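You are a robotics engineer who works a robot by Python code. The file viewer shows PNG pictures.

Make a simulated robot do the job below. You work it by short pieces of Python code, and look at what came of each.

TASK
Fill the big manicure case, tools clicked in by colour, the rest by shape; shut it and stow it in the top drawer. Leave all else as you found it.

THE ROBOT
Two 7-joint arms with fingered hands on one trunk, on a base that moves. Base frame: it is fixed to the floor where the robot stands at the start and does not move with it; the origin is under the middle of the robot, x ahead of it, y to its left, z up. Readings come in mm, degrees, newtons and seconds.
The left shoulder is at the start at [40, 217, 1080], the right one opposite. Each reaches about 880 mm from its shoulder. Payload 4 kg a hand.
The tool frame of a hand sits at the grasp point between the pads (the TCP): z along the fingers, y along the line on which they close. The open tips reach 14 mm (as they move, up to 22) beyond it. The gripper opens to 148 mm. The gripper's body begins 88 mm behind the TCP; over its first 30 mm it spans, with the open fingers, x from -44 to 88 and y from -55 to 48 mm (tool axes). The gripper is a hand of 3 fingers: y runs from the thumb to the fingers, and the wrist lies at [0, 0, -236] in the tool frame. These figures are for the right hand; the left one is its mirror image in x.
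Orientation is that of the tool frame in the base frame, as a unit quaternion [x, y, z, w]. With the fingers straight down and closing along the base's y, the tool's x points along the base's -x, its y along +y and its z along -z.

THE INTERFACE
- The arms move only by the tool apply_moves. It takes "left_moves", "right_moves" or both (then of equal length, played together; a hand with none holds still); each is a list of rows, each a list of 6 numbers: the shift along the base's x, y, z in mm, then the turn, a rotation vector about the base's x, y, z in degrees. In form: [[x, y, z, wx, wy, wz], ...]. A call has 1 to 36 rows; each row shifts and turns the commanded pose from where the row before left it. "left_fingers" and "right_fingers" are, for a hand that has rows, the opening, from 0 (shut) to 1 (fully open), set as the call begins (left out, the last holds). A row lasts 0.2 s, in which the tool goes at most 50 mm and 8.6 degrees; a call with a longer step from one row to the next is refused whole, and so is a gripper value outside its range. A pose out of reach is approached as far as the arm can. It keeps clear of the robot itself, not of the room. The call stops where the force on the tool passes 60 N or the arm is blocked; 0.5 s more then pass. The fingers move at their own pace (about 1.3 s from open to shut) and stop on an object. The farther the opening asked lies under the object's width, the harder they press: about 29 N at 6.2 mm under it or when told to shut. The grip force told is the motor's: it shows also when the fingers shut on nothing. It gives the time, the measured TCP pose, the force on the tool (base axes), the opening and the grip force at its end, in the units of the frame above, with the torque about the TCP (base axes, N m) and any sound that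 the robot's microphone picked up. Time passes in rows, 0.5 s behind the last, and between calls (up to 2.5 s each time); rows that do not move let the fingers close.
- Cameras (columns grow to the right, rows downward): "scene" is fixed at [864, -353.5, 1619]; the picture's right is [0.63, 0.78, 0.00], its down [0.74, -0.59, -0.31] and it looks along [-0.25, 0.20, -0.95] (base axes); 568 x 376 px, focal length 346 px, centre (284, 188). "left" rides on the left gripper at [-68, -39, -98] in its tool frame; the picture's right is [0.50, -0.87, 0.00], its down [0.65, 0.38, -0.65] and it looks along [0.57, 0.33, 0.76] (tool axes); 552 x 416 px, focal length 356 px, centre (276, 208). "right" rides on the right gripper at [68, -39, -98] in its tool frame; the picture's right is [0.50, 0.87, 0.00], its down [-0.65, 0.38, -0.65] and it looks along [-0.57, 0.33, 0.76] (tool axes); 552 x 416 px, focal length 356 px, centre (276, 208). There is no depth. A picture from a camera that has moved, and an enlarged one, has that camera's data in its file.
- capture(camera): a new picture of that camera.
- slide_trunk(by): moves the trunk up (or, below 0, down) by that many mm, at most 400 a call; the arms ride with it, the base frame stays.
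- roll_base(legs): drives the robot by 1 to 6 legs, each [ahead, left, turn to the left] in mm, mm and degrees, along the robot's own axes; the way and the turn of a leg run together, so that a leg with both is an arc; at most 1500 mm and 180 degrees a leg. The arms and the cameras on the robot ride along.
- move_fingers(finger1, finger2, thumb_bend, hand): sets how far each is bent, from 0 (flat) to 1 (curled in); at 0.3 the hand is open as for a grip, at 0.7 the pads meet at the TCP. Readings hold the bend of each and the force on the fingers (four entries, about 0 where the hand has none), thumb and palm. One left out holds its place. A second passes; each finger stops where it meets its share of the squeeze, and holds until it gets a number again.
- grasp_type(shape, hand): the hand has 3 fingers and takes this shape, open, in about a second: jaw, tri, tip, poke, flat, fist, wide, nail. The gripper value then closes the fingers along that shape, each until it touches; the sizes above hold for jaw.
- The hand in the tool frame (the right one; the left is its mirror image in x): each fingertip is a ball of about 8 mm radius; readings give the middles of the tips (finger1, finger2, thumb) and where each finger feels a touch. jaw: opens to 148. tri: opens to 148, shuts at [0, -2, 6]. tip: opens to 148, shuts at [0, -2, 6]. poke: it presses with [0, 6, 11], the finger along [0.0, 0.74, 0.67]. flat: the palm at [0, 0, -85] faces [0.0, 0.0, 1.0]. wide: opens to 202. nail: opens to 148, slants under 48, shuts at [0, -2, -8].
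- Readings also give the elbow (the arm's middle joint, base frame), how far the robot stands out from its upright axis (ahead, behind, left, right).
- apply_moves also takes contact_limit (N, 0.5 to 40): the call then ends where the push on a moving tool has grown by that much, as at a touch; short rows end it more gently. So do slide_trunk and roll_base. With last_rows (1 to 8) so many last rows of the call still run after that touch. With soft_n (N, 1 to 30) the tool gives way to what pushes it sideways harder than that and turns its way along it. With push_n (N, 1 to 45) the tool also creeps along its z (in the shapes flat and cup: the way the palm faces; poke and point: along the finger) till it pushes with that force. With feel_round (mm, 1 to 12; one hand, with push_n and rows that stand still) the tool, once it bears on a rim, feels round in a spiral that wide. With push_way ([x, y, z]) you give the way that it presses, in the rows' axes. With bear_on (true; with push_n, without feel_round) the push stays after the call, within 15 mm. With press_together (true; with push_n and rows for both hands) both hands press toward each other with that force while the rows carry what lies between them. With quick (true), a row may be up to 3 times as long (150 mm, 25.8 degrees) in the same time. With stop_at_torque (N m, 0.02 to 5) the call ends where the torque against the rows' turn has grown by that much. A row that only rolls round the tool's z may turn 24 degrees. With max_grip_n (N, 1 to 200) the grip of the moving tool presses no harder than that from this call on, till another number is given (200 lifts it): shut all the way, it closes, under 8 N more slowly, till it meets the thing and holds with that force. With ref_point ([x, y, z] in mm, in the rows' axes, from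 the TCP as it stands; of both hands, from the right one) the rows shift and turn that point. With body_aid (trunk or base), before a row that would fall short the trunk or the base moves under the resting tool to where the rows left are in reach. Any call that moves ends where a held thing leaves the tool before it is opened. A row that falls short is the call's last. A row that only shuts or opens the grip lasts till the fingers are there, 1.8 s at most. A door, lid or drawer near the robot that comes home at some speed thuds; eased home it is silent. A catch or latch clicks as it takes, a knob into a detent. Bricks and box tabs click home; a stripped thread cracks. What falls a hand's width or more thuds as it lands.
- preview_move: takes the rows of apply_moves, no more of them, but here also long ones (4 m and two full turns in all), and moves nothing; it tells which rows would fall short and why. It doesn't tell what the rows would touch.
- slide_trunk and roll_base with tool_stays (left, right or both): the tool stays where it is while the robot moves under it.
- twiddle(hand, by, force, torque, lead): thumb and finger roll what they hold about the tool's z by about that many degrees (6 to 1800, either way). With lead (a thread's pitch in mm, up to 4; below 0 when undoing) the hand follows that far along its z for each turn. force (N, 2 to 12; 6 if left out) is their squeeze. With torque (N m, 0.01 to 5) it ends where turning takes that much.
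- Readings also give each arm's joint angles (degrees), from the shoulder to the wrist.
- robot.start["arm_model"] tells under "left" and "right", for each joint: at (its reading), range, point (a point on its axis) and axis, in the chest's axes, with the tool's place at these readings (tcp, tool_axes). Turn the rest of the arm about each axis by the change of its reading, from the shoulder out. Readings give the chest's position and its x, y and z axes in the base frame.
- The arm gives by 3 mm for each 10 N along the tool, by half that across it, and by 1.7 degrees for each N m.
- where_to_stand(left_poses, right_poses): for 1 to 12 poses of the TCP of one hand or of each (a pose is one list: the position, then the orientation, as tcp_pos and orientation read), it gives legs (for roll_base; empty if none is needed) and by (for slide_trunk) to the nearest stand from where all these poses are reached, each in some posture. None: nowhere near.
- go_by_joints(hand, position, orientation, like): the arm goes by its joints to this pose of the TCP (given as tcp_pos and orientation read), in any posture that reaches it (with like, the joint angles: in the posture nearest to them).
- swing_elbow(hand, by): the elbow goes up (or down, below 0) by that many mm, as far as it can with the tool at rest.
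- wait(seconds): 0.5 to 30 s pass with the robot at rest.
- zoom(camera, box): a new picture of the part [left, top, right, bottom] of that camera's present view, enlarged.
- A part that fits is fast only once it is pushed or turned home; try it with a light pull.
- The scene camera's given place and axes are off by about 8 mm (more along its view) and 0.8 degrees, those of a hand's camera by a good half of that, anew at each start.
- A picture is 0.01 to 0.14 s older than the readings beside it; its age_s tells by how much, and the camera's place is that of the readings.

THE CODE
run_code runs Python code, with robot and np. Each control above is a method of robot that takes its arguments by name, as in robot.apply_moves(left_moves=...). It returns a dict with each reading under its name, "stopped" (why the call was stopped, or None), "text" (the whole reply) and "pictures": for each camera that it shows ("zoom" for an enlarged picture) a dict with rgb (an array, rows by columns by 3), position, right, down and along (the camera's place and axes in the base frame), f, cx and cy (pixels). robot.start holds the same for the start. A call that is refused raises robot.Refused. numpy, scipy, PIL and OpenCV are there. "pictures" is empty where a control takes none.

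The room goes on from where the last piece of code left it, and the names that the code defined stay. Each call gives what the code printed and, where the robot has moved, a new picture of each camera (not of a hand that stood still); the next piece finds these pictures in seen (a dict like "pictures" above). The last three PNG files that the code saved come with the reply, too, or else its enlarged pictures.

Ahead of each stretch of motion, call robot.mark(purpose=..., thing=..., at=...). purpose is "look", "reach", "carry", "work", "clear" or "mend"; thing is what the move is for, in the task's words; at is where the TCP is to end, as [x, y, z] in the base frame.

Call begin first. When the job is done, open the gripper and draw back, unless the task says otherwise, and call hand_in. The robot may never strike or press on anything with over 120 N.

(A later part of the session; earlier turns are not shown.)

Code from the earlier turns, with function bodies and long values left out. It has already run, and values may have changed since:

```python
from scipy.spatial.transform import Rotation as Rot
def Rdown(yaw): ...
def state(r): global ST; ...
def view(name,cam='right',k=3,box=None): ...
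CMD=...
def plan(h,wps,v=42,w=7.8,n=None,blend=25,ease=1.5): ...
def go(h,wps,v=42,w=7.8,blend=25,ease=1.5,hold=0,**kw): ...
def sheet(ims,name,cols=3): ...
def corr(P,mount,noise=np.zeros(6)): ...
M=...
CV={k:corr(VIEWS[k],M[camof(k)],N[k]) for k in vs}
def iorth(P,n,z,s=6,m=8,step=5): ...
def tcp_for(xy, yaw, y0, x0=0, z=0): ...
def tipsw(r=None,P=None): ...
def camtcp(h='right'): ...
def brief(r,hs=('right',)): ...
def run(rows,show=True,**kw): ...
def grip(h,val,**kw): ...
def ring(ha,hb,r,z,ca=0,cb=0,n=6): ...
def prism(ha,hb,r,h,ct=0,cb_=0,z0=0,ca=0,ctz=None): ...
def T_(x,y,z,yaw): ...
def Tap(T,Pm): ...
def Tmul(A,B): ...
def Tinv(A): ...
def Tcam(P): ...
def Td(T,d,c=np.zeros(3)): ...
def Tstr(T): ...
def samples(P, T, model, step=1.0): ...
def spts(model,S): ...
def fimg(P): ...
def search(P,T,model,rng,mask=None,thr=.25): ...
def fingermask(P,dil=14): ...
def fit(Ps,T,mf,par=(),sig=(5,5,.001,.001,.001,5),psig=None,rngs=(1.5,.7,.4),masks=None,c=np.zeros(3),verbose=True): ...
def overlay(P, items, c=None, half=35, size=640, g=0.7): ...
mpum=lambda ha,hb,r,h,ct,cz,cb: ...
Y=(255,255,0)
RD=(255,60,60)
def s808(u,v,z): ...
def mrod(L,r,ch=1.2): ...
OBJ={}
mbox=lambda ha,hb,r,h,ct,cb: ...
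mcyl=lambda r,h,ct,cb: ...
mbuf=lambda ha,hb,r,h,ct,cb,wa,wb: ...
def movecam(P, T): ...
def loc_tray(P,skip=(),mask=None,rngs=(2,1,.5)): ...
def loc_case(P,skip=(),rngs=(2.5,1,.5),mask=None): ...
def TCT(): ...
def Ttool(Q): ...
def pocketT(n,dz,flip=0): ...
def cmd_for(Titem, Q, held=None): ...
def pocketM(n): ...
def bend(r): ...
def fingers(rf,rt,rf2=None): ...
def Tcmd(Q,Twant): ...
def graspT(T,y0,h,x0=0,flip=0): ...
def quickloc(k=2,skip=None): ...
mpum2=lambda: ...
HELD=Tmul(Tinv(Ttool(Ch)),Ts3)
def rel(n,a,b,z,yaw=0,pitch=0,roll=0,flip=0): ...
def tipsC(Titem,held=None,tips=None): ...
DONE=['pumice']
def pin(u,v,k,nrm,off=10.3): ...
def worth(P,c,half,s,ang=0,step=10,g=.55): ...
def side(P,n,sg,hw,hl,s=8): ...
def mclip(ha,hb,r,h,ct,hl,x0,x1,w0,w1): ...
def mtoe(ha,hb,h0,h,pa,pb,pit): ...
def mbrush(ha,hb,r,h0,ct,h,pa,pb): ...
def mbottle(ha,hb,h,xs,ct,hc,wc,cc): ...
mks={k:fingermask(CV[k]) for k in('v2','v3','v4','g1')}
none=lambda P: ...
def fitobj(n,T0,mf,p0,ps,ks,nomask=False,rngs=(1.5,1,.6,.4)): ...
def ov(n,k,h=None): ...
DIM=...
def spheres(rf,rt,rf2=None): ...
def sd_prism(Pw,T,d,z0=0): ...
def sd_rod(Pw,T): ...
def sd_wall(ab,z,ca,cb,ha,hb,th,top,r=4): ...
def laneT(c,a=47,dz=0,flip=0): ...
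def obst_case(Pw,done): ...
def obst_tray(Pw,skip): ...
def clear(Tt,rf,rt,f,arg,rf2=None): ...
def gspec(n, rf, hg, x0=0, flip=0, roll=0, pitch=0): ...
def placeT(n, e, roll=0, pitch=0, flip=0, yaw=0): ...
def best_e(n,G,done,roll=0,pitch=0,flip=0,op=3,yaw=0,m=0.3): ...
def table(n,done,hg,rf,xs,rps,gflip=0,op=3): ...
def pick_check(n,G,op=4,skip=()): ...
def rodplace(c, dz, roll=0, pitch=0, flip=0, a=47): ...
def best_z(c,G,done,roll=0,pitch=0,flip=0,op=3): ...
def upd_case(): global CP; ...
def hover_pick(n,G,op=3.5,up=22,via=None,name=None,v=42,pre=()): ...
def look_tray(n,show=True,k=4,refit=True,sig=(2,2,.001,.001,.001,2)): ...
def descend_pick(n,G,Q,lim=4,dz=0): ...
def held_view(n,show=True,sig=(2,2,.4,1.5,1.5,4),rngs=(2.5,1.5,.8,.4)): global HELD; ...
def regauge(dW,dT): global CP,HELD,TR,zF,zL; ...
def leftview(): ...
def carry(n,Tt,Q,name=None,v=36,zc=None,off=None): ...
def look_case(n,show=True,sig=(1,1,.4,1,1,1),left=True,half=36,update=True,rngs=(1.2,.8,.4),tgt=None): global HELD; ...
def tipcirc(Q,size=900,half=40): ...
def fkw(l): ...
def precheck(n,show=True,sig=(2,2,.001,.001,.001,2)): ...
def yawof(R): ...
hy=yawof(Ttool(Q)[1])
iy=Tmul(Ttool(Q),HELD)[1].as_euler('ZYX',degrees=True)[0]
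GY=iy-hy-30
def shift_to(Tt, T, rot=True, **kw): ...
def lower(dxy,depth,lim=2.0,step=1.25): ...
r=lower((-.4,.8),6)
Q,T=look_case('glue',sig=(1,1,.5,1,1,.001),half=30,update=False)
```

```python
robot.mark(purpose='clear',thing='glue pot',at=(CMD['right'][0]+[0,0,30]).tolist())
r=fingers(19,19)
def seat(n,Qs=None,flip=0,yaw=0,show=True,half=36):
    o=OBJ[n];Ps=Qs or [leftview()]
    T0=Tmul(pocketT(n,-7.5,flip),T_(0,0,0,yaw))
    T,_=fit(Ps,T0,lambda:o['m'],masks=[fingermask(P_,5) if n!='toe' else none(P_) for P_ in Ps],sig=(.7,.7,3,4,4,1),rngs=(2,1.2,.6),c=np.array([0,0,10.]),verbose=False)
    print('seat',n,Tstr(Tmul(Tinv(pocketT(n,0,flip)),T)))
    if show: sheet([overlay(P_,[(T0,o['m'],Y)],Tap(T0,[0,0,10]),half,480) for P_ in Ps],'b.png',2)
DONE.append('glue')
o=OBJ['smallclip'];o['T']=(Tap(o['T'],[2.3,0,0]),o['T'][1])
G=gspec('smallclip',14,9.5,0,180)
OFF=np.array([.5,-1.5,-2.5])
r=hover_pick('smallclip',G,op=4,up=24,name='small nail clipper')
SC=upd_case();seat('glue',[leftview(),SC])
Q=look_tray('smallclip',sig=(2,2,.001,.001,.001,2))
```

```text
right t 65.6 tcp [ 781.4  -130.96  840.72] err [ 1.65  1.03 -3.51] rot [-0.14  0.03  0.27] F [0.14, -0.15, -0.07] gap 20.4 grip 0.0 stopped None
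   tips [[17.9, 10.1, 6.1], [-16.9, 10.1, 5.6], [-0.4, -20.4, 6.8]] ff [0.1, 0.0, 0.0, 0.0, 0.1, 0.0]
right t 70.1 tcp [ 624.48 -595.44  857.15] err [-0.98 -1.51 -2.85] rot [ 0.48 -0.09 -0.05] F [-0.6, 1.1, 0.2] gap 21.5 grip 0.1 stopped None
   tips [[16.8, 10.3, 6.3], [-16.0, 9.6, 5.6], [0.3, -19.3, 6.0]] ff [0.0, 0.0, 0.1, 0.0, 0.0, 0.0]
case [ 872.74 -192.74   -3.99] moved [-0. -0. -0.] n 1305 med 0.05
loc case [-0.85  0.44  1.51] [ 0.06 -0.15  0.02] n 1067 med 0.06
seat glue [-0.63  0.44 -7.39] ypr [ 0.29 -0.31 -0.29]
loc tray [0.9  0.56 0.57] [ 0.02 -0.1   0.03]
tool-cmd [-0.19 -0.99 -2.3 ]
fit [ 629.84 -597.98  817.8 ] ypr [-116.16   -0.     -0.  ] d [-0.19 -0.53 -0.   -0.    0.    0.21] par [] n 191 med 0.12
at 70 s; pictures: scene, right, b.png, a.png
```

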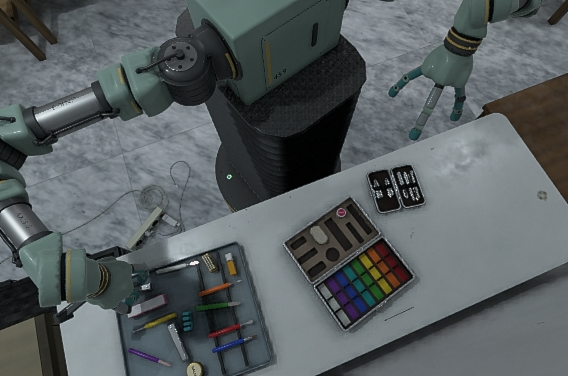

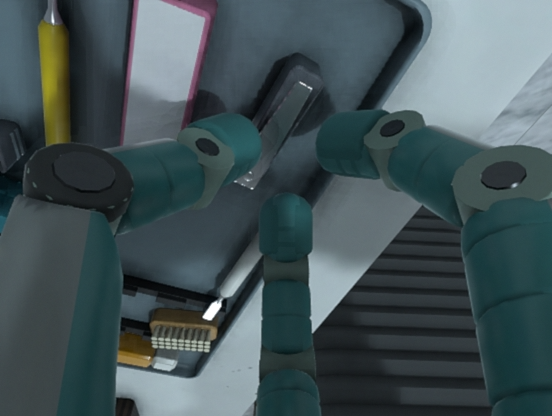

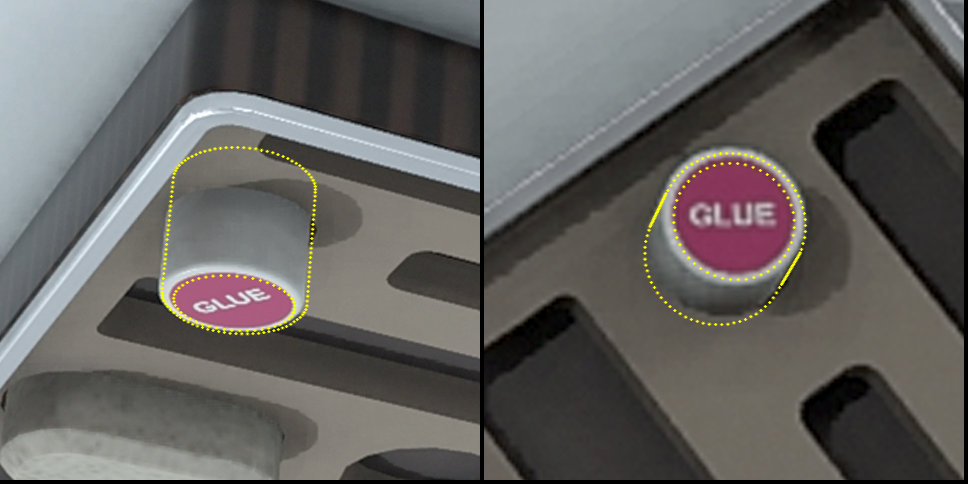

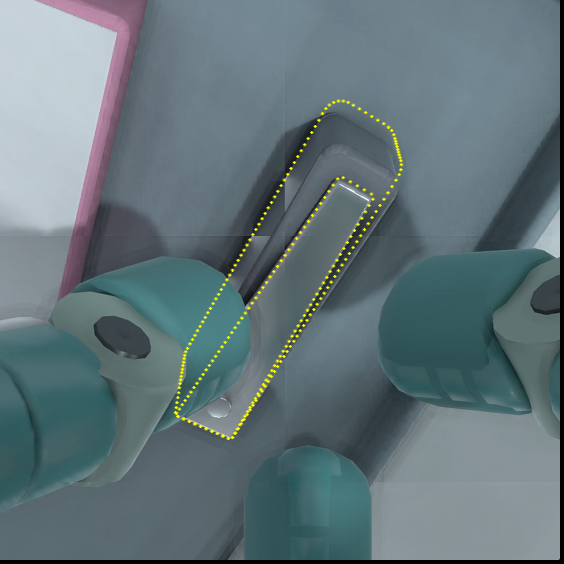

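```python
CV['t5']=Q;mks['t5']=fingermask(Q)
def mclip2(ha,hb,r,h,ct,hl,x0,x1,w0,w1,hl1):
    L=np.array([[x0,w0,hl],[x0,-w0,hl],[x1,-w1,hl1],[x1,w1,hl1]])
    return [('hull',np.vstack([prism(ha,hb,r,h,ct,.5),L])),('loop',L)]
o=OBJ['smallclip'];T0=(Tap(o['T'],[-.8,0,0]),o['T'][1])
fitobj('smallclip',T0,mclip2,(27.6,6.25,2.9,13.5,1,16.5,-26.5,23.5,5.5,2.9,16.5),(.3,.3,.3,1.5,.3,1,1,1,.5,.5,1),('s','t5'))
sheet([overlay(CV[k],[(o['T'],o['m'],Y)],Tap(o['T'],[0,0,9]),34,620) for k in('s','t5') for o in[OBJ['smallclip']]]+[overlay(Q,[],Tap(OBJ['smallclip']['T'],[0,0,9]),34,620,.5)],'a.png',3)
```

```text
smallclip fit [ 630.45 -596.86  817.8 ] ypr [-116.04   -0.      0.  ] d [ 0.25  0.41 -0.   -0.   -0.    0.12] par [ 27.54   6.15   2.83  13.05   1.02  17.15 -26.23  22.88   5.43   3.14  17.44] n 452 med 0.06
at 70 s; pictures: a.png
```

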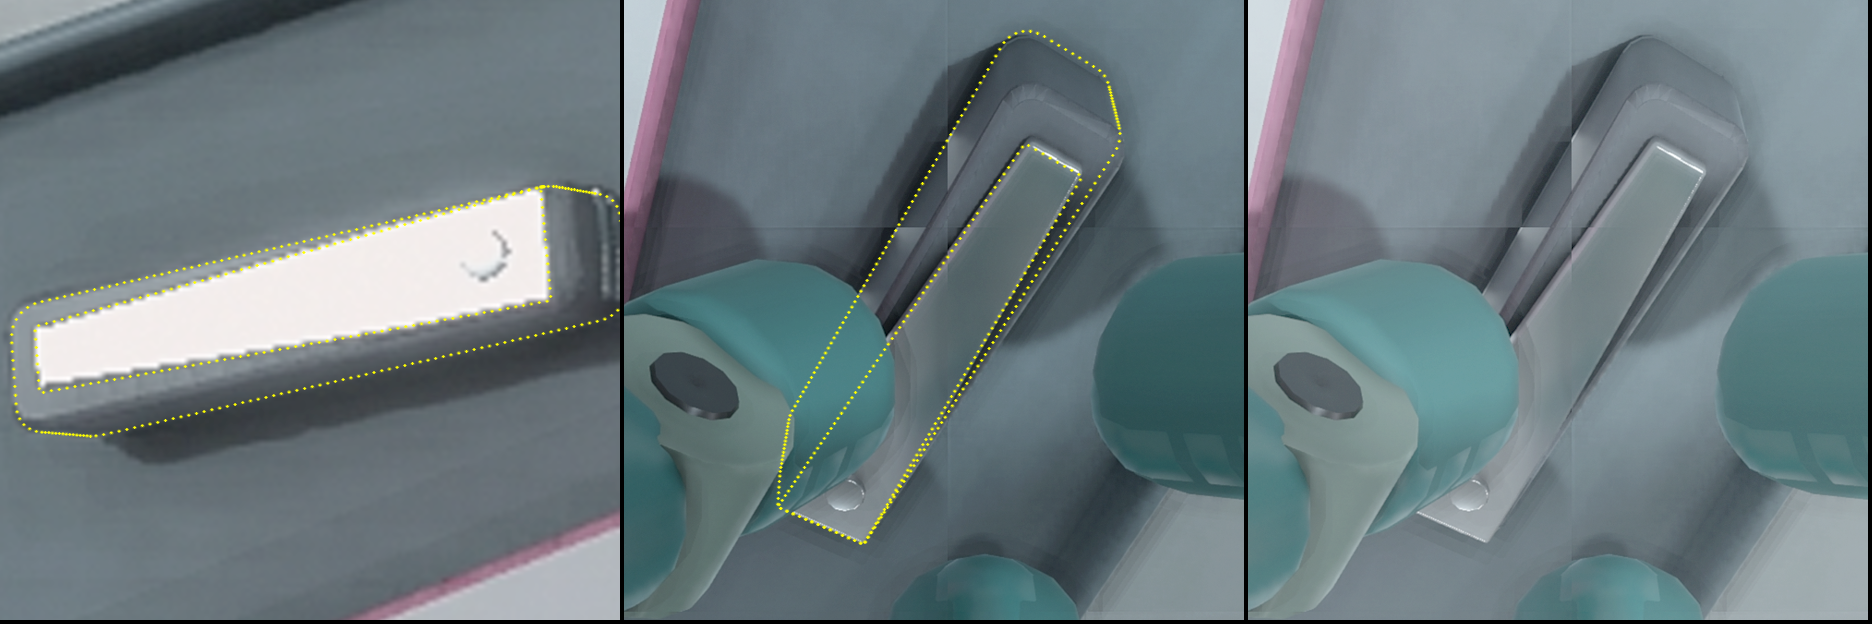

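```python
o=OBJ['smallclip'];p=o['par'].copy();p[3]=14.8;o['m']=mclip2(*p);o['par']=p;DIM['smallclip']=(27.6,6.2,3,17.3);DIM['bigclip']=(40.7,7.75,3,18.7)
G=gspec('smallclip',14,10.2,0,180)
r=descend_pick('smallclip',G,Q,lim=3,dz=-.5)
Q=precheck('smallclip',show=False)
tz=Tap(Tinv(o['T']),Tap(Ttool(Q),np.array(ST['right_fingertips'])))[:,2].mean()
if tz<11.3:
    r=fingers(G[1]-3,G[2]-4)
    Q=held_view('smallclip')
```

```text
right t 71.7 tcp [ 627.88 -594.05  832.78] err [ 1.2  -0.11 -3.22] rot [ 0.36  0.02 -0.01] F [-0.1, 0.3, -0.1] gap 21.5 grip 0.0 stopped None
   tips [[16.8, 10.3, 6.3], [-16.0, 9.6, 5.6], [0.3, -19.3, 6.0]] ff [0.0, 0.1, 0.0, 0.0, 0.2, 0.0]
loc tray [ 0.28 -0.1   1.69] [ 0.03 -0.02  0.  ]
fit [ 631.61 -597.45  817.8 ] ypr [-116.61   -0.     -0.  ] d [ 1.17 -0.6  -0.    0.    0.   -0.58] par [] n 177 med 0.07
tool-cmd [ 1.45 -0.26 -1.56] tips in thing [[15.6, -14.7, 10.4], [-17.2, -14.3, 11.0], [-1.3, 14.7, 10.6]]
right t 72.7 tcp [ 627.74 -593.79  833.64] err [ 1.05  0.14 -2.36] rot [0.33 0.03 0.02] F [0.54, -0.19, 1.37] gap 13.7 grip 7.6 stopped None
   tips [[15.4, 8.0, 8.2], [-14.4, 8.8, 8.0], [0.4, -15.6, 7.3]] ff [3.5, 4.0, 0.1, 0.0, 7.8, 0.0]
  >> right_touch: [[14.9, 3.4, 6.9], [-14.3, 3.2, 7.7], [0.5, -9.2, 7.2]]
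loc tray [ 0.52 -0.27  1.34] [ 0.04  0.04 -0.02]
fit [ 630.93 -596.94  817.61] ypr [-116.99    0.09   -0.49] d [-0.61  0.47 -0.19  0.3   0.4  -0.38] par [] n 162 med 0.07
in tool [ 1.33 -3.57 17.32] ypr [  1.08  -0.21 179.42] tips in thing [[14.2, -11.4, 9.1], [-15.5, -12.8, 9.1], [-1.2, 11.9, 10.1]]
at 73 s; pictures: scene, right, a.png
```

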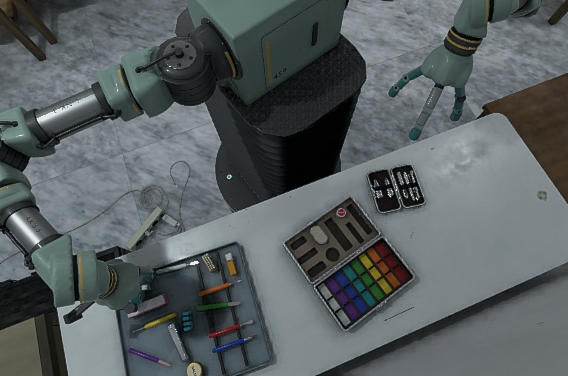

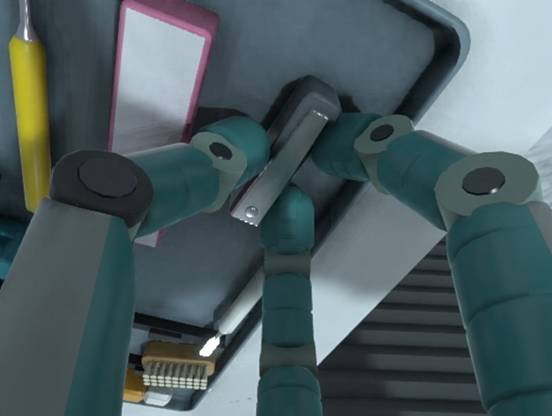

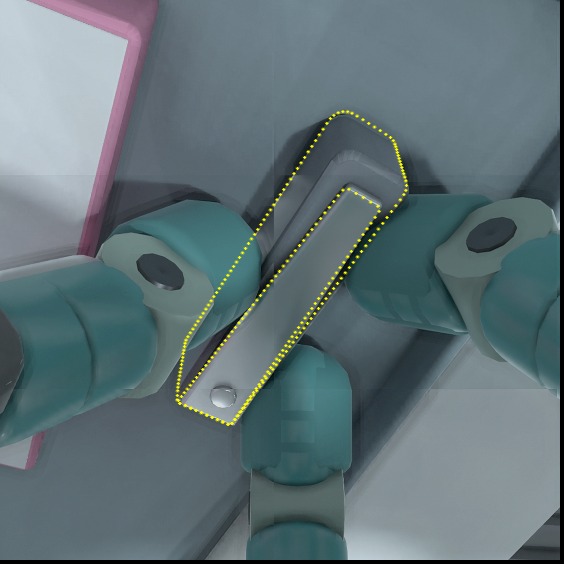

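```python
OFFC=np.array([1.5,-2,-3.8])
def carry(n,Tt,Q,name=None,v=36,zc=None,off=None,slow=7,via=()):
    want=Tmul(Tt,Tinv(HELD));now=Ttool(Q);p0,R0_=CMD['right'];p=want[0]-(OFFC if off is None else off);R=(want[1]*now[1].inv())*R0_
    robot.mark(purpose='carry',thing=name or n,at=p.tolist());zc=zc or max(p0[2]+42,p[2]+34)
    rows=plan('right',[([p0[0],p0[1],zc],None),*via,([p[0],p[1],zc],R),(p+[0,0,slow],R)],v=v,blend=20,ease=2)
    rows=np.r_[rows,[[0,0,-slow*f,0,0,0] for f in(.45,.33,.22)]]
    OBJ[n]['on']=0
    return run({'right':rows})
FL={'smallclip':180}
def look_case(n,show=True,sig=(1,1,.4,1,1,1),left=True,half=36,update=True,rngs=(1.2,.8,.4),tgt=None):
    global HELD
    P=view('h',k=4);Q=loc_case(corr(P,M['r']),skip=DONE+[n],rngs=(4,2,1,.5));o=OBJ[n];print('tool-cmd',Ttool(Q)[0]-CMD['right'][0])
    T0=Tmul(Ttool(Q),HELD);Ps=[Q];ms=[fingermask(Q) if n not in('toe','teal') else none(Q)]
    if left: L=leftview();Ps.append(L);ms.append(fingermask(L,5) if n not in('toe','teal') else none(L))
    T,_=fit(Ps,T0,lambda:o['m'],masks=ms,sig=sig,rngs=rngs,c=np.array([0,0,10. if n in DIM else 0]),verbose=False)
    ref=pocketT(n,0,FL.get(n,0)) if n in DIM else rodplace(n,0,flip=FL.get(n,0))
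    print('carried',Tstr(Tmul(Tinv(ref),T0)),'\nseen   ',Tstr(Tmul(Tinv(ref),T)))
    if tgt is not None: print('target ',Tstr(Tmul(Tinv(ref),tgt)))
    if update: HELD=Tmul(Tinv(Ttool(Q)),T)
    if show:
        it=[(T,o['m'],Y)]+([(ref,pocketM(n),RD)] if n in DIM else [])
        sheet([overlay(P_,it,Tap(T,[0,0,8 if n in DIM else 0]),half,540) for P_ in Ps],'a.png',2)
    return Q,T
r=carry('smallclip',placeT('smallclip',-4,flip=180),Q,'small nail clipper')
if not r['stopped']: Q,T=look_case('smallclip',sig=(1.5,1.5,1,2,2,2),rngs=(2,1.2,.8,.4),half=38)
```

```text
right t 78.0 tcp [ 837.81 -130.06  845.58] err [ 0.56  0.42 -2.93] rot [ 0.56 -0.32  0.07] F [0.9, 0.1, -0.5] gap 13.7 grip 8.2 stopped None
   tips [[15.4, 8.0, 8.2], [-14.4, 8.8, 8.0], [0.3, -14.4, 7.2]] ff [3.5, 4.0, 0.0, 0.0, 7.6, 0.1]
  >> right_touch: [[15.7, 3.3, 7.1], [-14.3, 3.7, 8.5], [0.8, -10.2, 7.1]]
loc case [ 0.89 -1.24 -0.59] [ 0.01 -0.08 -0.01] n 536 med 0.04
tool-cmd [ 1.31 -0.83 -3.61]
loc case [-0.05  0.53  1.13] [ 0.03 -0.06  0.04] n 687 med 0.08
carried [ 0.29 -1.29  4.16] ypr [ 0.04 -0.07 -0.44] 
seen    [-0.43 -0.68  3.64] ypr [0.11 0.16 5.68]
at 78 s; pictures: scene, right, a.png
```

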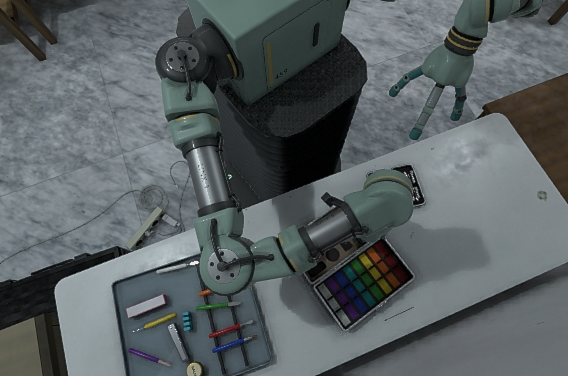

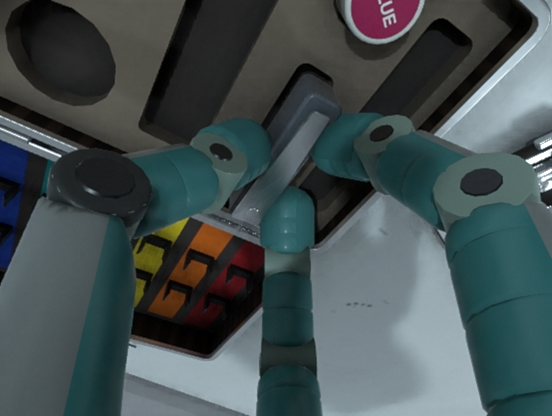

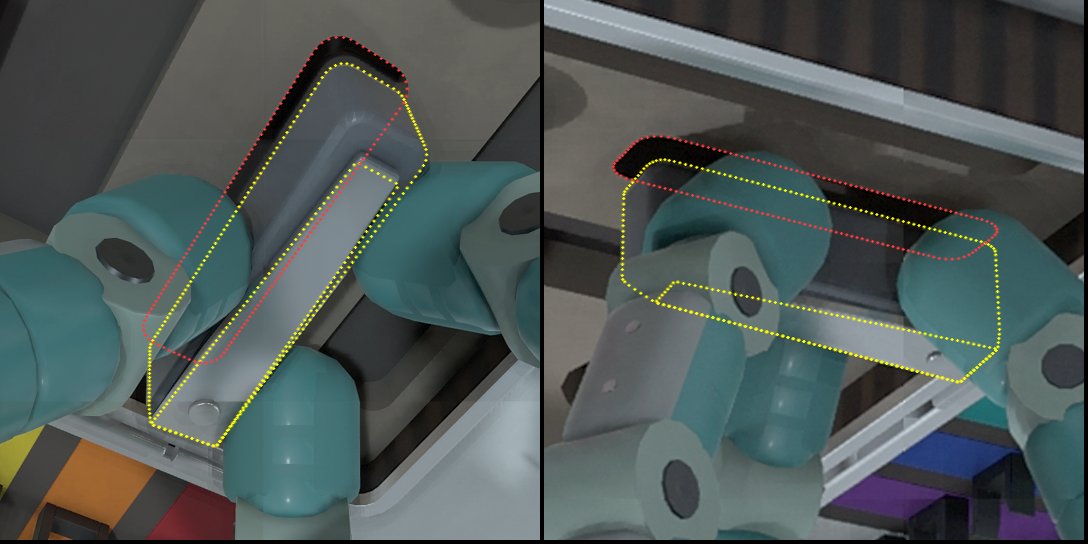

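```python
Tt=pocketT('smallclip',0,180);d=Tt[0][:2]-T[0][:2];print(d)
r=lower(d,7)
Q,T=look_case('smallclip',sig=(1,1,.7,3,1,1),half=38,update=False)
```

```text
[-0.48 -0.65]
right t 79.9 tcp [ 836.07 -130.87  840.04] err [-0.71  0.26 -1.47] rot [ 0.54 -0.3   0.09] F [0.1, 0.5, 0.7] gap 13.7 grip 8.5 stopped None
   tips [[15.4, 8.0, 8.2], [-14.4, 8.8, 8.0], [0.3, -14.4, 7.2]] ff [3.5, 5.1, 0.1, 0.0, 7.8, 0.0]
  >> right_touch: [[14.9, 2.9, 7.1], [-13.8, 3.2, 8.9], [-0.1, -9.4, 6.9]]
loc case [ 1.5  -1.36 -1.62] [-0.01 -0.02  0.02] n 529 med 0.04
tool-cmd [ 0.76 -1.11 -3.12]
loc case [-0.13  0.49  1.09] [ 0.03 -0.05  0.03] n 673 med 0.08
carried [ 0.52  0.32 -2.87] ypr [0.1  0.2  5.68] 
seen    [ 0.31  0.72 -3.21] ypr [-0.7   0.89  6.58]
at 80 s; pictures: scene, right, a.png
```

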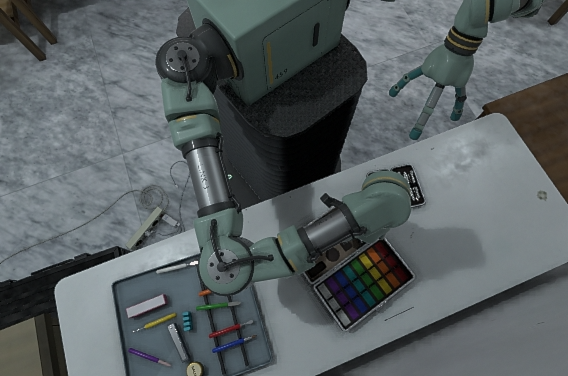

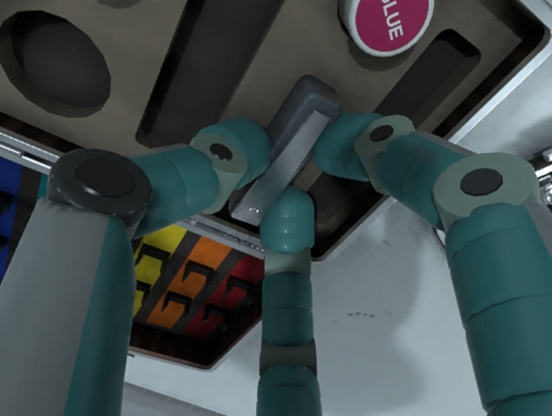

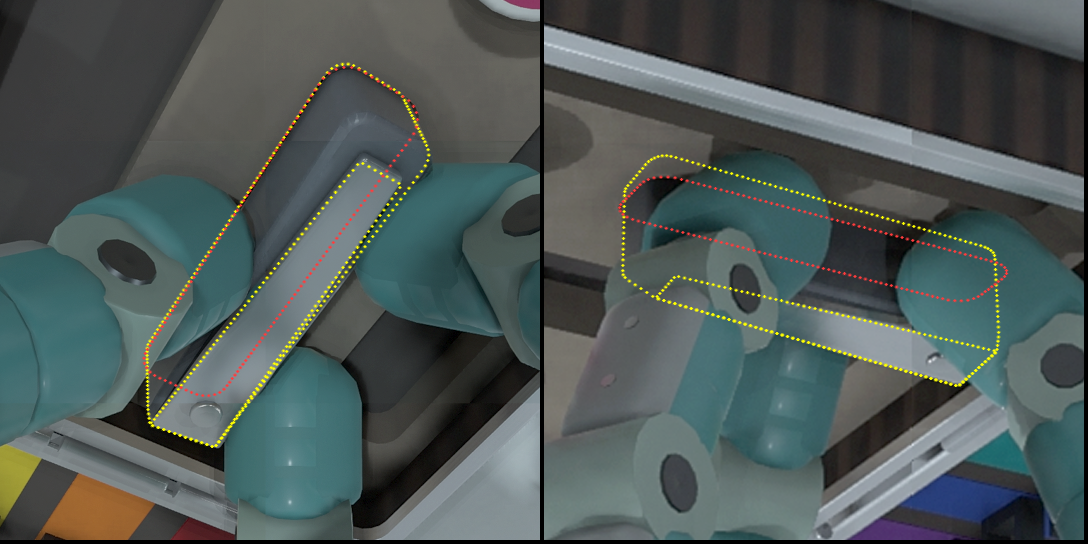

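```python
robot.mark(purpose='clear',thing='small nail clipper',at=(CMD['right'][0]+[0,0,30]).tolist())
r=fingers(20,19)
P=view('h',k=4);Qs=loc_case(corr(P,M['r']),skip=DONE+['smallclip']);seat('smallclip',[Qs,leftview()],180)
DONE.append('smallclip')
for gf in(0,180): table('bigclip',DONE,11,14,[14,20],[(0,-10),(0,-13),(0,-16),(6,-10),(6,-13)],gf)
for gf in(0,180):
    for x0 in(14,20): pick_check('bigclip',gspec('bigclip',14,11.5,x0,gf),3.5)
```

```text
right t 81.0 tcp [ 835.86 -131.25  839.9 ] err [-0.92 -0.12 -1.6 ] rot [0.18 0.04 0.12] F [-0.01, 0.5, 0.82] gap 21.9 grip 1.0 stopped None
   tips [[19.4, 11.3, 6.0], [-16.0, 8.9, 8.3], [0.0, -21.6, 6.7]] ff [0.0, 2.1, 0.0, 0.0, 0.0, 0.1]
  >> right_touch: [-, [-14.9, 8.5, 17.0], -]
loc case [ 1.46 -1.34 -1.53] [-0.03  0.02  0.03] n 526 med 0.04
loc case [-0.12  0.56  1.04] [ 0.03 -0.05  0.04] n 672 med 0.09
seat smallclip [ 0.91 -1.01 -8.23] ypr [-0.11  1.16 -4.94]
== bigclip ['pumice', 'glue', 'smallclip'] gflip 0
  x0 14 [(0, -10, -1.5, 'wall'), (0, -13, 0.5, 'wall'), (0, -16, 2.0, 'wall'), (6, -10, 0.5, 'wall'), (6, -13, 2.5, 'wall')]
  x0 20 [(0, -10, -0.5, 'wall'), (0, -13, 1.5, 'wall'), (0, -16, 4.0, 'wall'), (6, -10, 1.5, 'wall'), (6, -13, 3.5, 'wall')]
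== bigclip ['pumice', 'glue', 'smallclip'] gflip 180
  x0 14 [(0, -10, 1.0, 'wall'), (0, -13, 3.5, 'smallclip'), (0, -16, 5.5, 'smallclip'), (6, -10, -0.5, 'smallclip'), (6, -13, 1.5, 'smallclip')]
  x0 20 [(0, -10, 2.0, 'wall'), (0, -13, 5.0, 'smallclip'), (0, -16, 7.0, 'smallclip'), (6, -10, 0.5, 'smallclip'), (6, -13, 3.0, 'smallclip')]
bigclip hand yaw -10 open [(-2.1, 'toe'), (3.9, 'floor'), (3.9, 'floor')] shut [(0.5, 'toe'), (3.9, 'floor'), (3.9, 'floor')]
bigclip hand yaw -10 open [(1.8, 'toe'), (-0.5, 'balm'), (3.9, 'floor')] shut [(3.9, 'floor'), (1.5, 'balm'), (3.9, 'floor')]
bigclip hand yaw 170 open [(3.9, 'floor'), (3.9, 'floor'), (3.9, 'floor')] shut [(3.9, 'floor'), (3.9, 'floor'), (3.9, 'floor')]
bigclip hand yaw 170 open [(3.9, 'floor'), (3.9, 'floor'), (3.9, 'floor')] shut [(3.9, 'floor'), (3.9, 'floor'), (3.9, 'floor')]
at 81 s; pictures: scene, right, b.png
```

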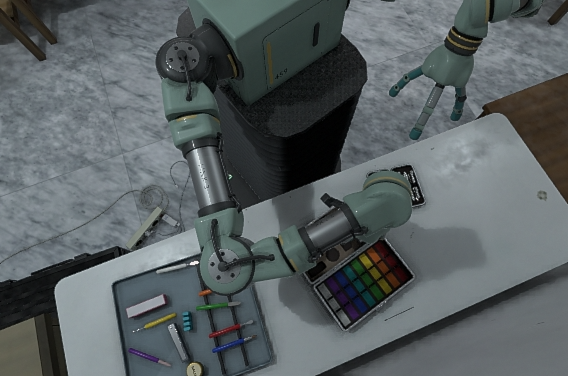

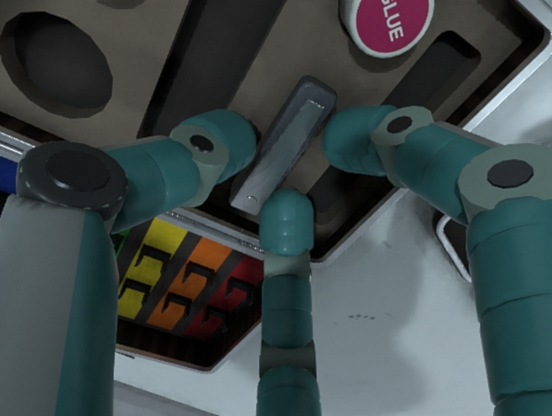

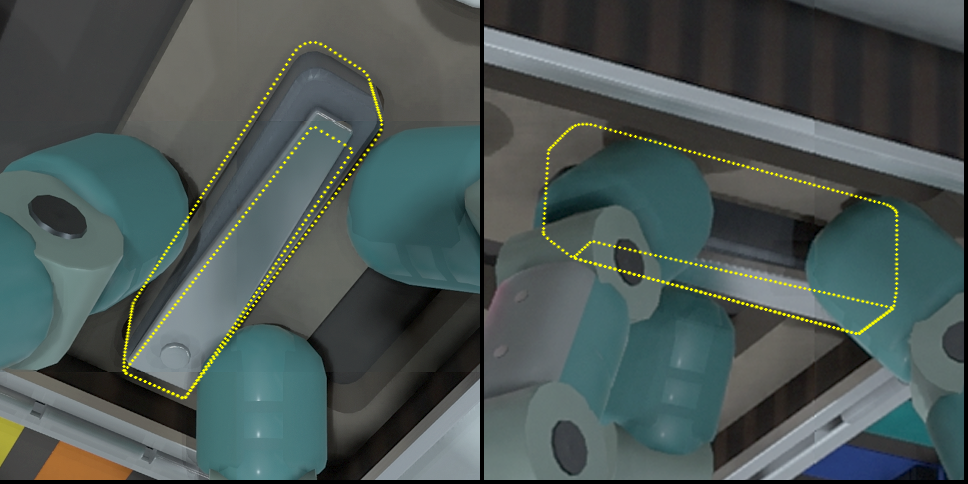

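```python
G=gspec('bigclip',14,11.8,18,180)
OFF=np.array([.5,-.8,-2.3])
r=hover_pick('bigclip',G,op=4,up=24,name='big nail clipper')
SC=upd_case();seat('smallclip',[leftview(),SC],180)
Q=look_tray('bigclip');print(r['right_joint angles'])
```

```text
right t 87.5 tcp [ 795.11 -593.85  858.81] err [-0.3   1.66 -3.29] rot [-0.12  0.11 -0.1 ] F [-0.5, -0.2, -0.2] gap 27.0 grip 0.0 stopped None
   tips [[18.2, 11.0, 6.1], [-17.3, 9.9, 5.4], [1.1, -20.7, 6.0]] ff [0.0, 0.0, 0.1, 0.0, 0.0, 0.1]
case [ 872.74 -192.74   -3.99] moved [0. 0. 0.] n 1242 med 0.05
loc case [-0.17  1.67  0.9 ] [-0.06 -0.15 -0.02] n 979 med 0.06
seat smallclip [ 0.45 -0.96 -7.45] ypr [ 0.51 -0.77 -5.99]
loc tray [ 0.42 -0.14  0.61] [ 0.07 -0.26 -0.  ]
tool-cmd [-0.31  1.39 -2.36]
fit [ 779.19 -587.32  817.8 ] ypr [-9.98 -0.    0.  ] d [-0.02 -0.01  0.    0.   -0.    0.04] par [] n 321 med 0.07
[104.8, 79.7, -105.2, 87.8, -122.4, 108.8, -107.1]
at 88 s; pictures: scene, right, b.png, a.png
```

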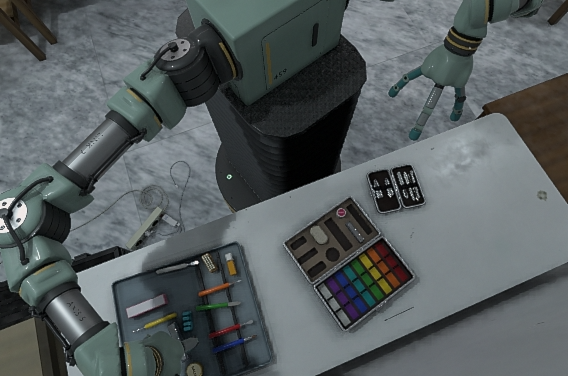

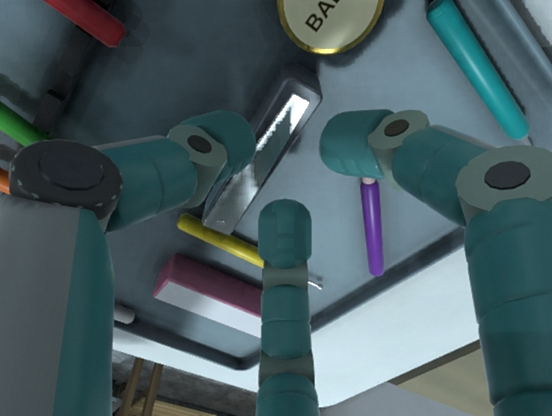

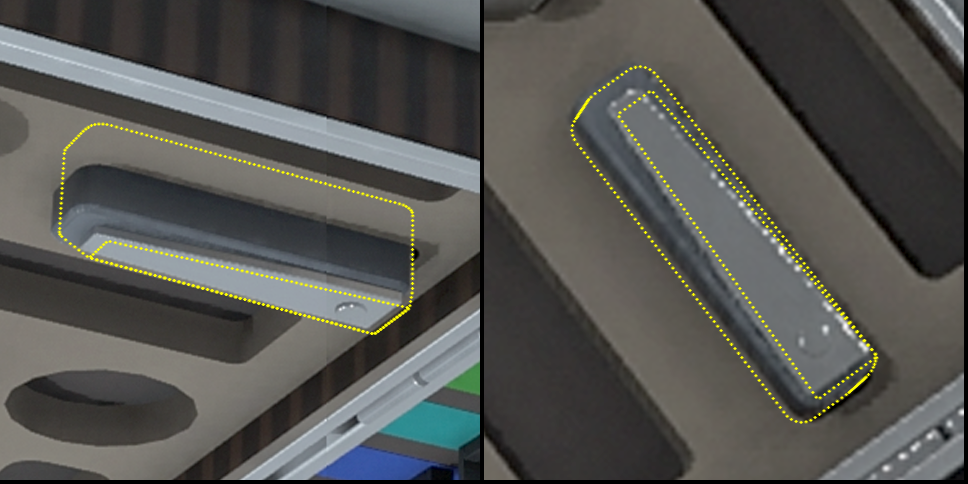

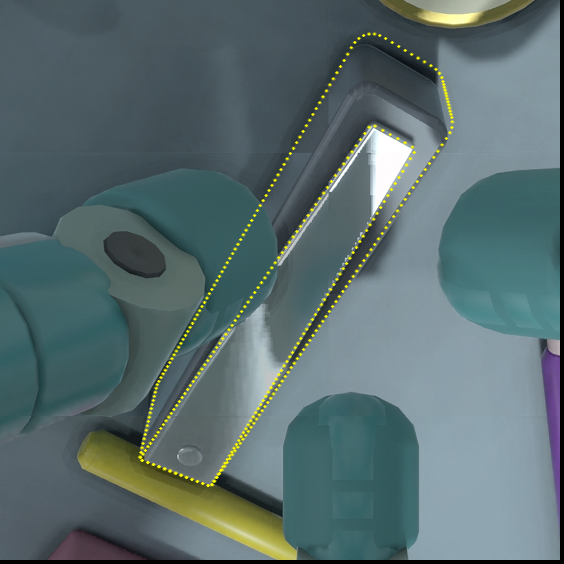

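```python
CV['t6']=Q;mks['t6']=fingermask(Q)
def mclip3(ha,hb,r,h,ct,hl,x0,x1,w0,w1,cb):
    L=np.array([[x0,w0,hl],[x0,-w0,hl],[x1,-w1,hl],[x1,w1,hl]])
    return [('hull',np.vstack([prism(ha,hb,r,h,ct,cb),L])),('loop',L)]
o=OBJ['bigclip'];T0=(Tap(o['T'],[-.6,0,0]),o['T'][1])
fitobj('bigclip',T0,mclip3,(40.6,7.7,3,16,1.1,18.7,-40.2,35.4,7.1,3.6,.7),(.3,.2,.3,.5,.2,.3,.7,.7,.3,.3,.3),('s','g1','t6'),rngs=(1,.6,.4))
o=OBJ['bigclip'];sheet([overlay(CV[k],[(o['T'],o['m'],Y)],Tap(o['T'],[0,0,9]),48,520) for k in('s','g1','t6')],'b.png',3)
r=descend_pick('bigclip',G,Q,lim=3,dz=-.5)
Q=precheck('bigclip',show=False)
def tipz(n,Q): return Tap(Tinv(OBJ[n]['T']),Tap(Ttool(Q),np.array(ST['right_fingertips'])))[:,2]
if tipz('bigclip',Q).max()<12.8:
    r=fingers(G[1]-3,G[2]-4)
    Q=held_view('bigclip')
```

```text
bigclip fit [ 778.17 -587.12  817.8 ] ypr [-10.03  -0.     0.  ] d [-0.43  0.09  0.   -0.   -0.   -0.04] par [ 40.04   8.     2.98  15.82   1.13  18.68 -39.83  35.73   7.24   3.68   1.31] n 1068 med 0.06
right t 89.2 tcp [ 795.1  -597.75  836.06] err [-0.07 -0.24 -1.6 ] rot [-0.21  0.57 -0.13] F [-0.1, 1.2, -0.1] gap 27.6 grip 7.6 stopped None
   tips [[16.6, 9.8, 5.5], [-17.3, 9.9, 5.4], [0.1, -20.7, 5.3]] ff [0.4, 0.0, 0.1, 0.0, 0.3, 0.0]
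  >> right_touch: [-, -, [0.0, -12.6, 5.5]]
loc tray [ 1.3  -0.16 -0.74] [ 0.03 -0.27  0.09]
fit [ 778.52 -587.81  817.8 ] ypr [-9.03 -0.    0.  ] d [ 0.35 -0.68  0.   -0.    0.    0.99] par [] n 255 med 0.12
tool-cmd [ 0.73 -0.34 -2.01] tips in thing [[35.1, -17.3, 12.2], [1.2, -16.8, 12.6], [19.2, 13.5, 12.5]]
right t 90.2 tcp [ 796.34 -596.06  835.68] err [ 1.17  1.45 -1.98] rot [-0.32  0.39 -0.27] F [-0.34, -0.52, 2.31] gap 15.2 grip 5.7 stopped None
   tips [[12.2, 6.2, 5.8], [-13.1, 6.6, 5.6], [0.1, -20.7, 8.7]] ff [3.5, 3.0, 0.0, 0.0, 4.9, 0.0]
  >> right_touch: [[11.9, 1.5, 6.0], [-13.2, 1.3, 5.8], [0.2, -14.8, 7.3]]
loc tray [ 0.11 -1.2   0.86] [ 0.01 -0.38 -0.14]
fit [ 778.62 -588.05  817.91] ypr [-9.96 -0.09 -0.41] d [ 0.1  -0.17  0.11 -0.42 -0.02 -0.93] par [] n 300 med 0.06
in tool [-18.5   -6.31  19.18] ypr [ -0.09   0.46 179.79] tips in thing [[30.8, -12.6, 13.1], [5.5, -13.0, 13.5], [18.7, 14.3, 10.4]]
at 90 s; pictures: scene, right, b.png, a.png
```

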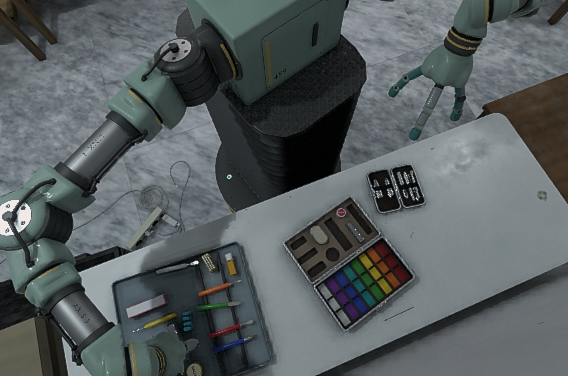

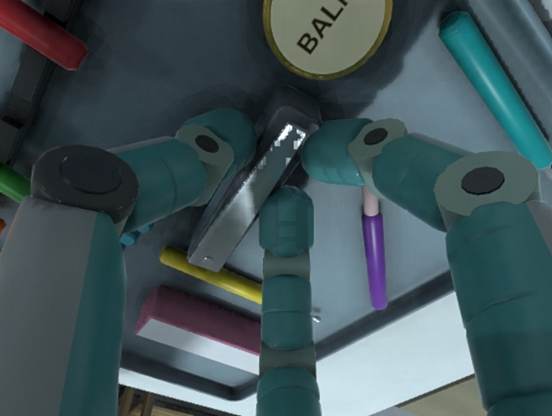

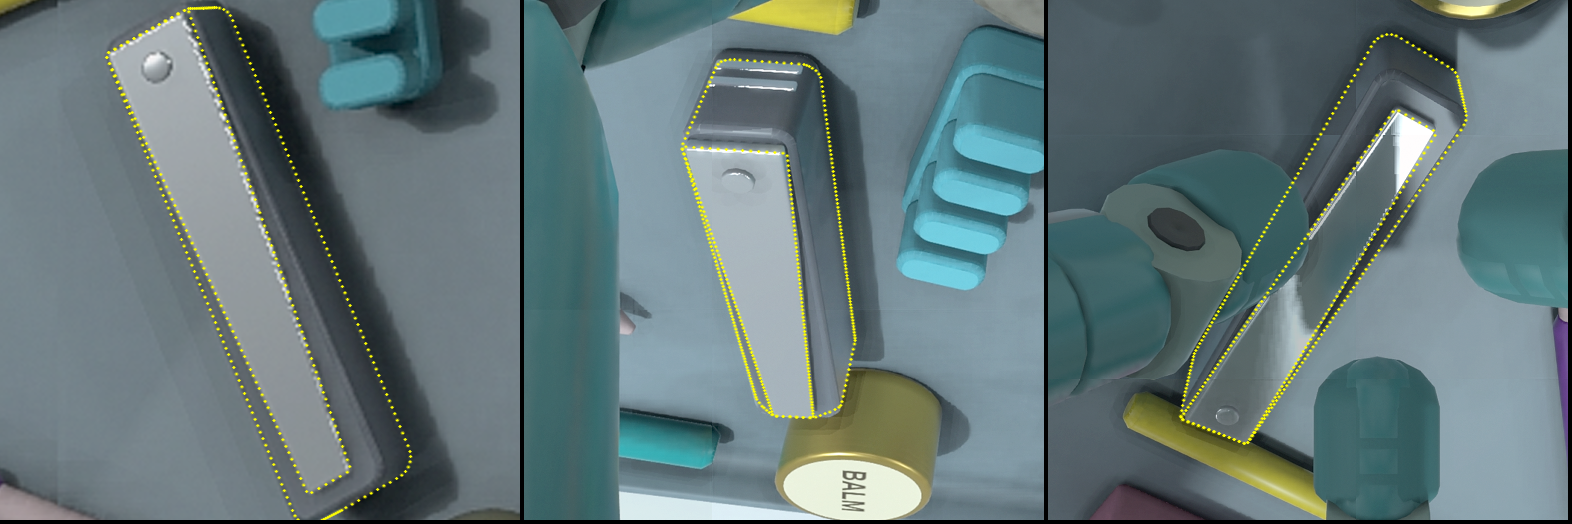

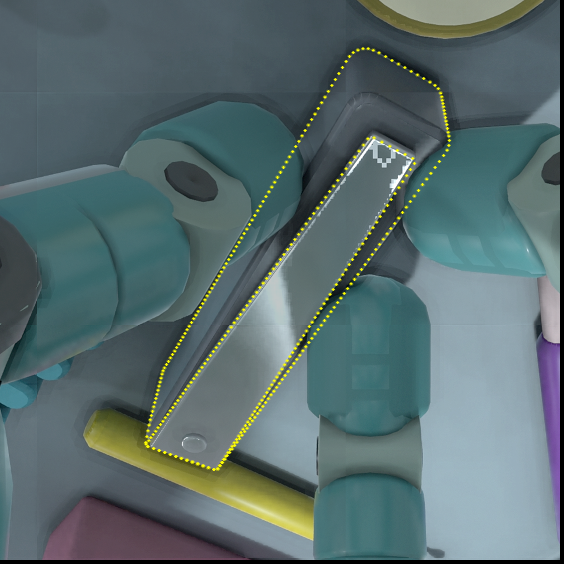

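```python
OBJ['bigclip']['T']=Tmul(Ttool(Q),HELD)
r=fingers(19,22)
G=gspec('bigclip',16.5,11.2,17,180);print(G[1:])
p,R=Tcmd(Q,Tmul(OBJ['bigclip']['T'],G[0]));print(p-CMD['right'][0])
r=go('right',[(p,R)],v=3,ease=0)
Q=precheck('bigclip',show=False)
r=fingers(13.5,13.5)
Q=held_view('bigclip')
```

```text
right t 91.3 tcp [ 796.3  -597.23  835.03] err [ 1.13  0.28 -2.62] rot [-0.26  0.53 -0.06] F [0.22, -0.48, 1.31] gap 22.4 grip 0.1 stopped None
   tips [[16.4, 8.6, 4.8], [-16.2, 9.0, 4.9], [-0.1, -24.1, 7.1]] ff [0.0, 0.0, 0.0, 0.0, 0.1, 0.1]
(16.5, 17.95)
[-1.32  1.95 -1.62]
right t 91.9 tcp [ 793.93 -594.14  832.41] err [ 0.09  1.42 -3.63] rot [ 0.11  0.26 -0.27] F [0.2, -1.0, 0.7] gap 21.7 grip 0.2 stopped None
   tips [[15.9, 9.3, 5.8], [-17.5, 10.5, 6.2], [0.3, -23.2, 6.3]] ff [0.0, 0.1, 0.0, 0.0, 0.0, 0.0]
loc tray [ 1.48 -1.82  1.09] [-0.02 -0.34  0.04]
fit [ 778.43 -587.11  817.91] ypr [-9.32 -0.09 -0.41] d [-0.19  0.94  0.    0.   -0.    0.64] par [] n 328 med 0.08
tool-cmd [ 0.97 -0.32 -2.17] tips in thing [[33.4, -15.6, 10.0], [-0.0, -16.3, 9.6], [18.3, 17.1, 9.8]]
right t 93.0 tcp [ 793.94 -593.98  832.28] err [ 0.09  1.58 -3.75] rot [ 0.15  0.26 -0.26] F [0.0, 0.1, 0.51] gap 14.9 grip 8.1 stopped None
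   tips [[11.3, 7.6, 6.1], [-12.7, 10.0, 7.0], [-0.5, -19.1, 8.2]] ff [3.9, 3.7, 0.0, 0.0, 7.7, 0.0]
  >> right_touch: [[11.9, 1.8, 6.0], [-12.4, 2.8, 7.2], [-0.4, -13.0, 8.1]]
loc tray [ 1.67 -1.36  0.69] [ 0.02 -0.44 -0.04]
fit [ 778.54 -587.35  817.89] ypr [-9.59 -0.18 -0.22] d [ 0.09 -0.28 -0.02  0.18 -0.12 -0.27] par [] n 318 med 0.06
in tool [-17.54  -5.08  15.57] ypr [ -0.46   0.09 179.73] tips in thing [[28.8, -13.0, 9.4], [4.7, -15.2, 8.5], [17.2, 13.8, 7.4]]
at 93 s; pictures: scene, right, a.png
```

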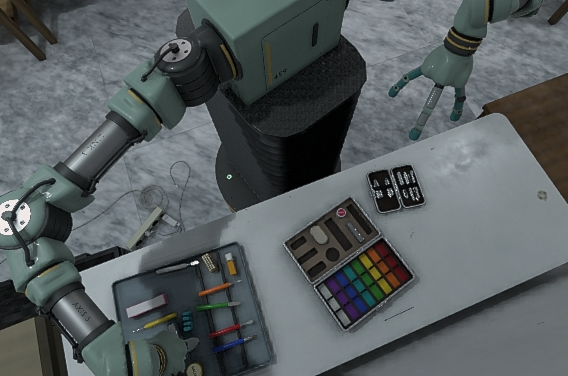

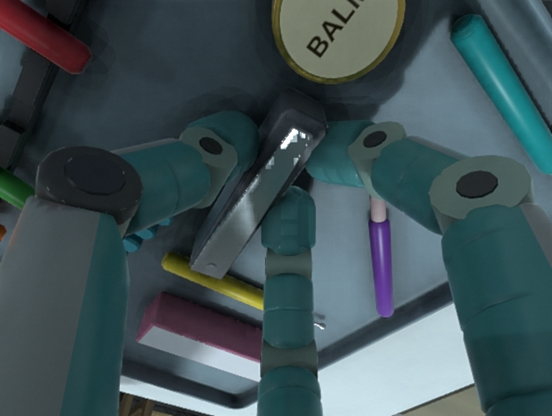

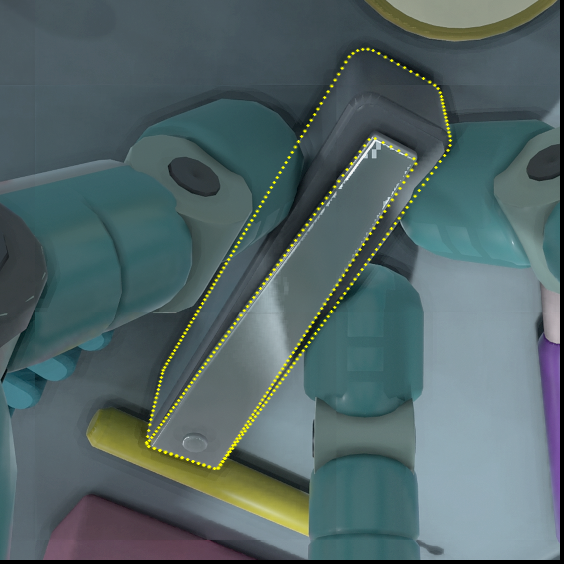

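```python
DIM['bigclip']=(40.5,7.8,3,18.7)
def spheres_now(op=0,tips=None):
    t=np.array(ST['right_fingertips'] if tips is None else tips);r_=np.hypot(t[:,0],t[:,1]-[1,1,0]);S=spheres(r_[0]+op,r_[2]+op,r_[1]+op)
    return [s+[0,0,(t[k,2]-6.2) if op==0 else 0] for k,s in enumerate(S)]
def clear_now(Titem,ops=(0,3),done=None):
    Tt=Tmul(Titem,Tinv(HELD));out=[]
    for k in range(3):
        o=obst_case(Tap(Tt,np.vstack([spheres_now(op)[k] for op in ops])),DONE if done is None else done);n=min(o,key=lambda q:o[q].min());out.append((round(float(o[n].min()-7.5),1),n))
    return out
for pi in(-13,-15,-17):
    for ro in(0,5): print(pi,ro,[(e,clear_now(placeT('bigclip',e,ro,pi))) for e in(3,)])
Tt=placeT('bigclip',-5,0,-15);want=Tmul(Tt,Tinv(HELD));print(want[0],yawof(want[1]))
r=carry('bigclip',Tt,Q,'big nail clipper',off=np.array([.5,0,-3.6]))
if not r['stopped']: Q,T=look_case('bigclip',sig=(1.5,1.5,1,4,2,2),rngs=(2,1.2,.8,.4),half=52,tgt=Tt)
```

```text
-13 0 [(3, [(6.0, 'smallclip'), (-0.1, 'smallclip'), (-1.6, 'wall')])]
-13 5 [(3, [(4.8, 'smallclip'), (-1.3, 'smallclip'), (0.1, 'wall')])]
-15 0 [(3, [(8.2, 'smallclip'), (1.0, 'smallclip'), (0.2, 'wall')])]
-15 5 [(3, [(7.0, 'smallclip'), (-0.3, 'smallclip'), (1.9, 'wall')])]
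-17 0 [(3, [(10.3, 'smallclip'), (2.1, 'smallclip'), (2.0, 'wall')])]
-17 5 [(3, [(9.2, 'smallclip'), (0.9, 'smallclip'), (3.6, 'wall')])]
[ 832.77 -112.1   858.43] 175.53625818817707
right t 98.4 tcp [ 833.4  -110.15  860.05] err [ 1.13  1.95 -1.98] rot [-0.29  0.5  -0.2 ] F [0.0, 0.3, -0.5] gap 14.8 grip 8.0 stopped None
   tips [[10.9, 8.7, 6.4], [-12.7, 10.0, 7.0], [-0.3, -19.4, 6.7]] ff [4.2, 4.0, 0.0, 0.1, 8.1, 0.0]
  >> right_touch: [[10.5, 3.2, 5.2], [-13.2, 3.4, 6.4], [-0.7, -13.1, 6.6]]
loc case [ 1.75 -1.87 -1.9 ] [ 0.12  0.05 -0.02] n 324 med 0.04
tool-cmd [ 2.98 -0.16 -3.83]
loc case [-0.55  0.73  0.42] [-0.09 -0.12  0.01] n 664 med 0.08
carried [ 2.59 -0.17 15.14] ypr [  0.16 -15.29  -0.52] 
seen    [ 2.8  -0.38 14.73] ypr [ -1.37 -16.09  -1.36]
target  [ 0.    0.   15.48] ypr [ -0. -15.   0.]
at 98 s; pictures: scene, right, a.png
```

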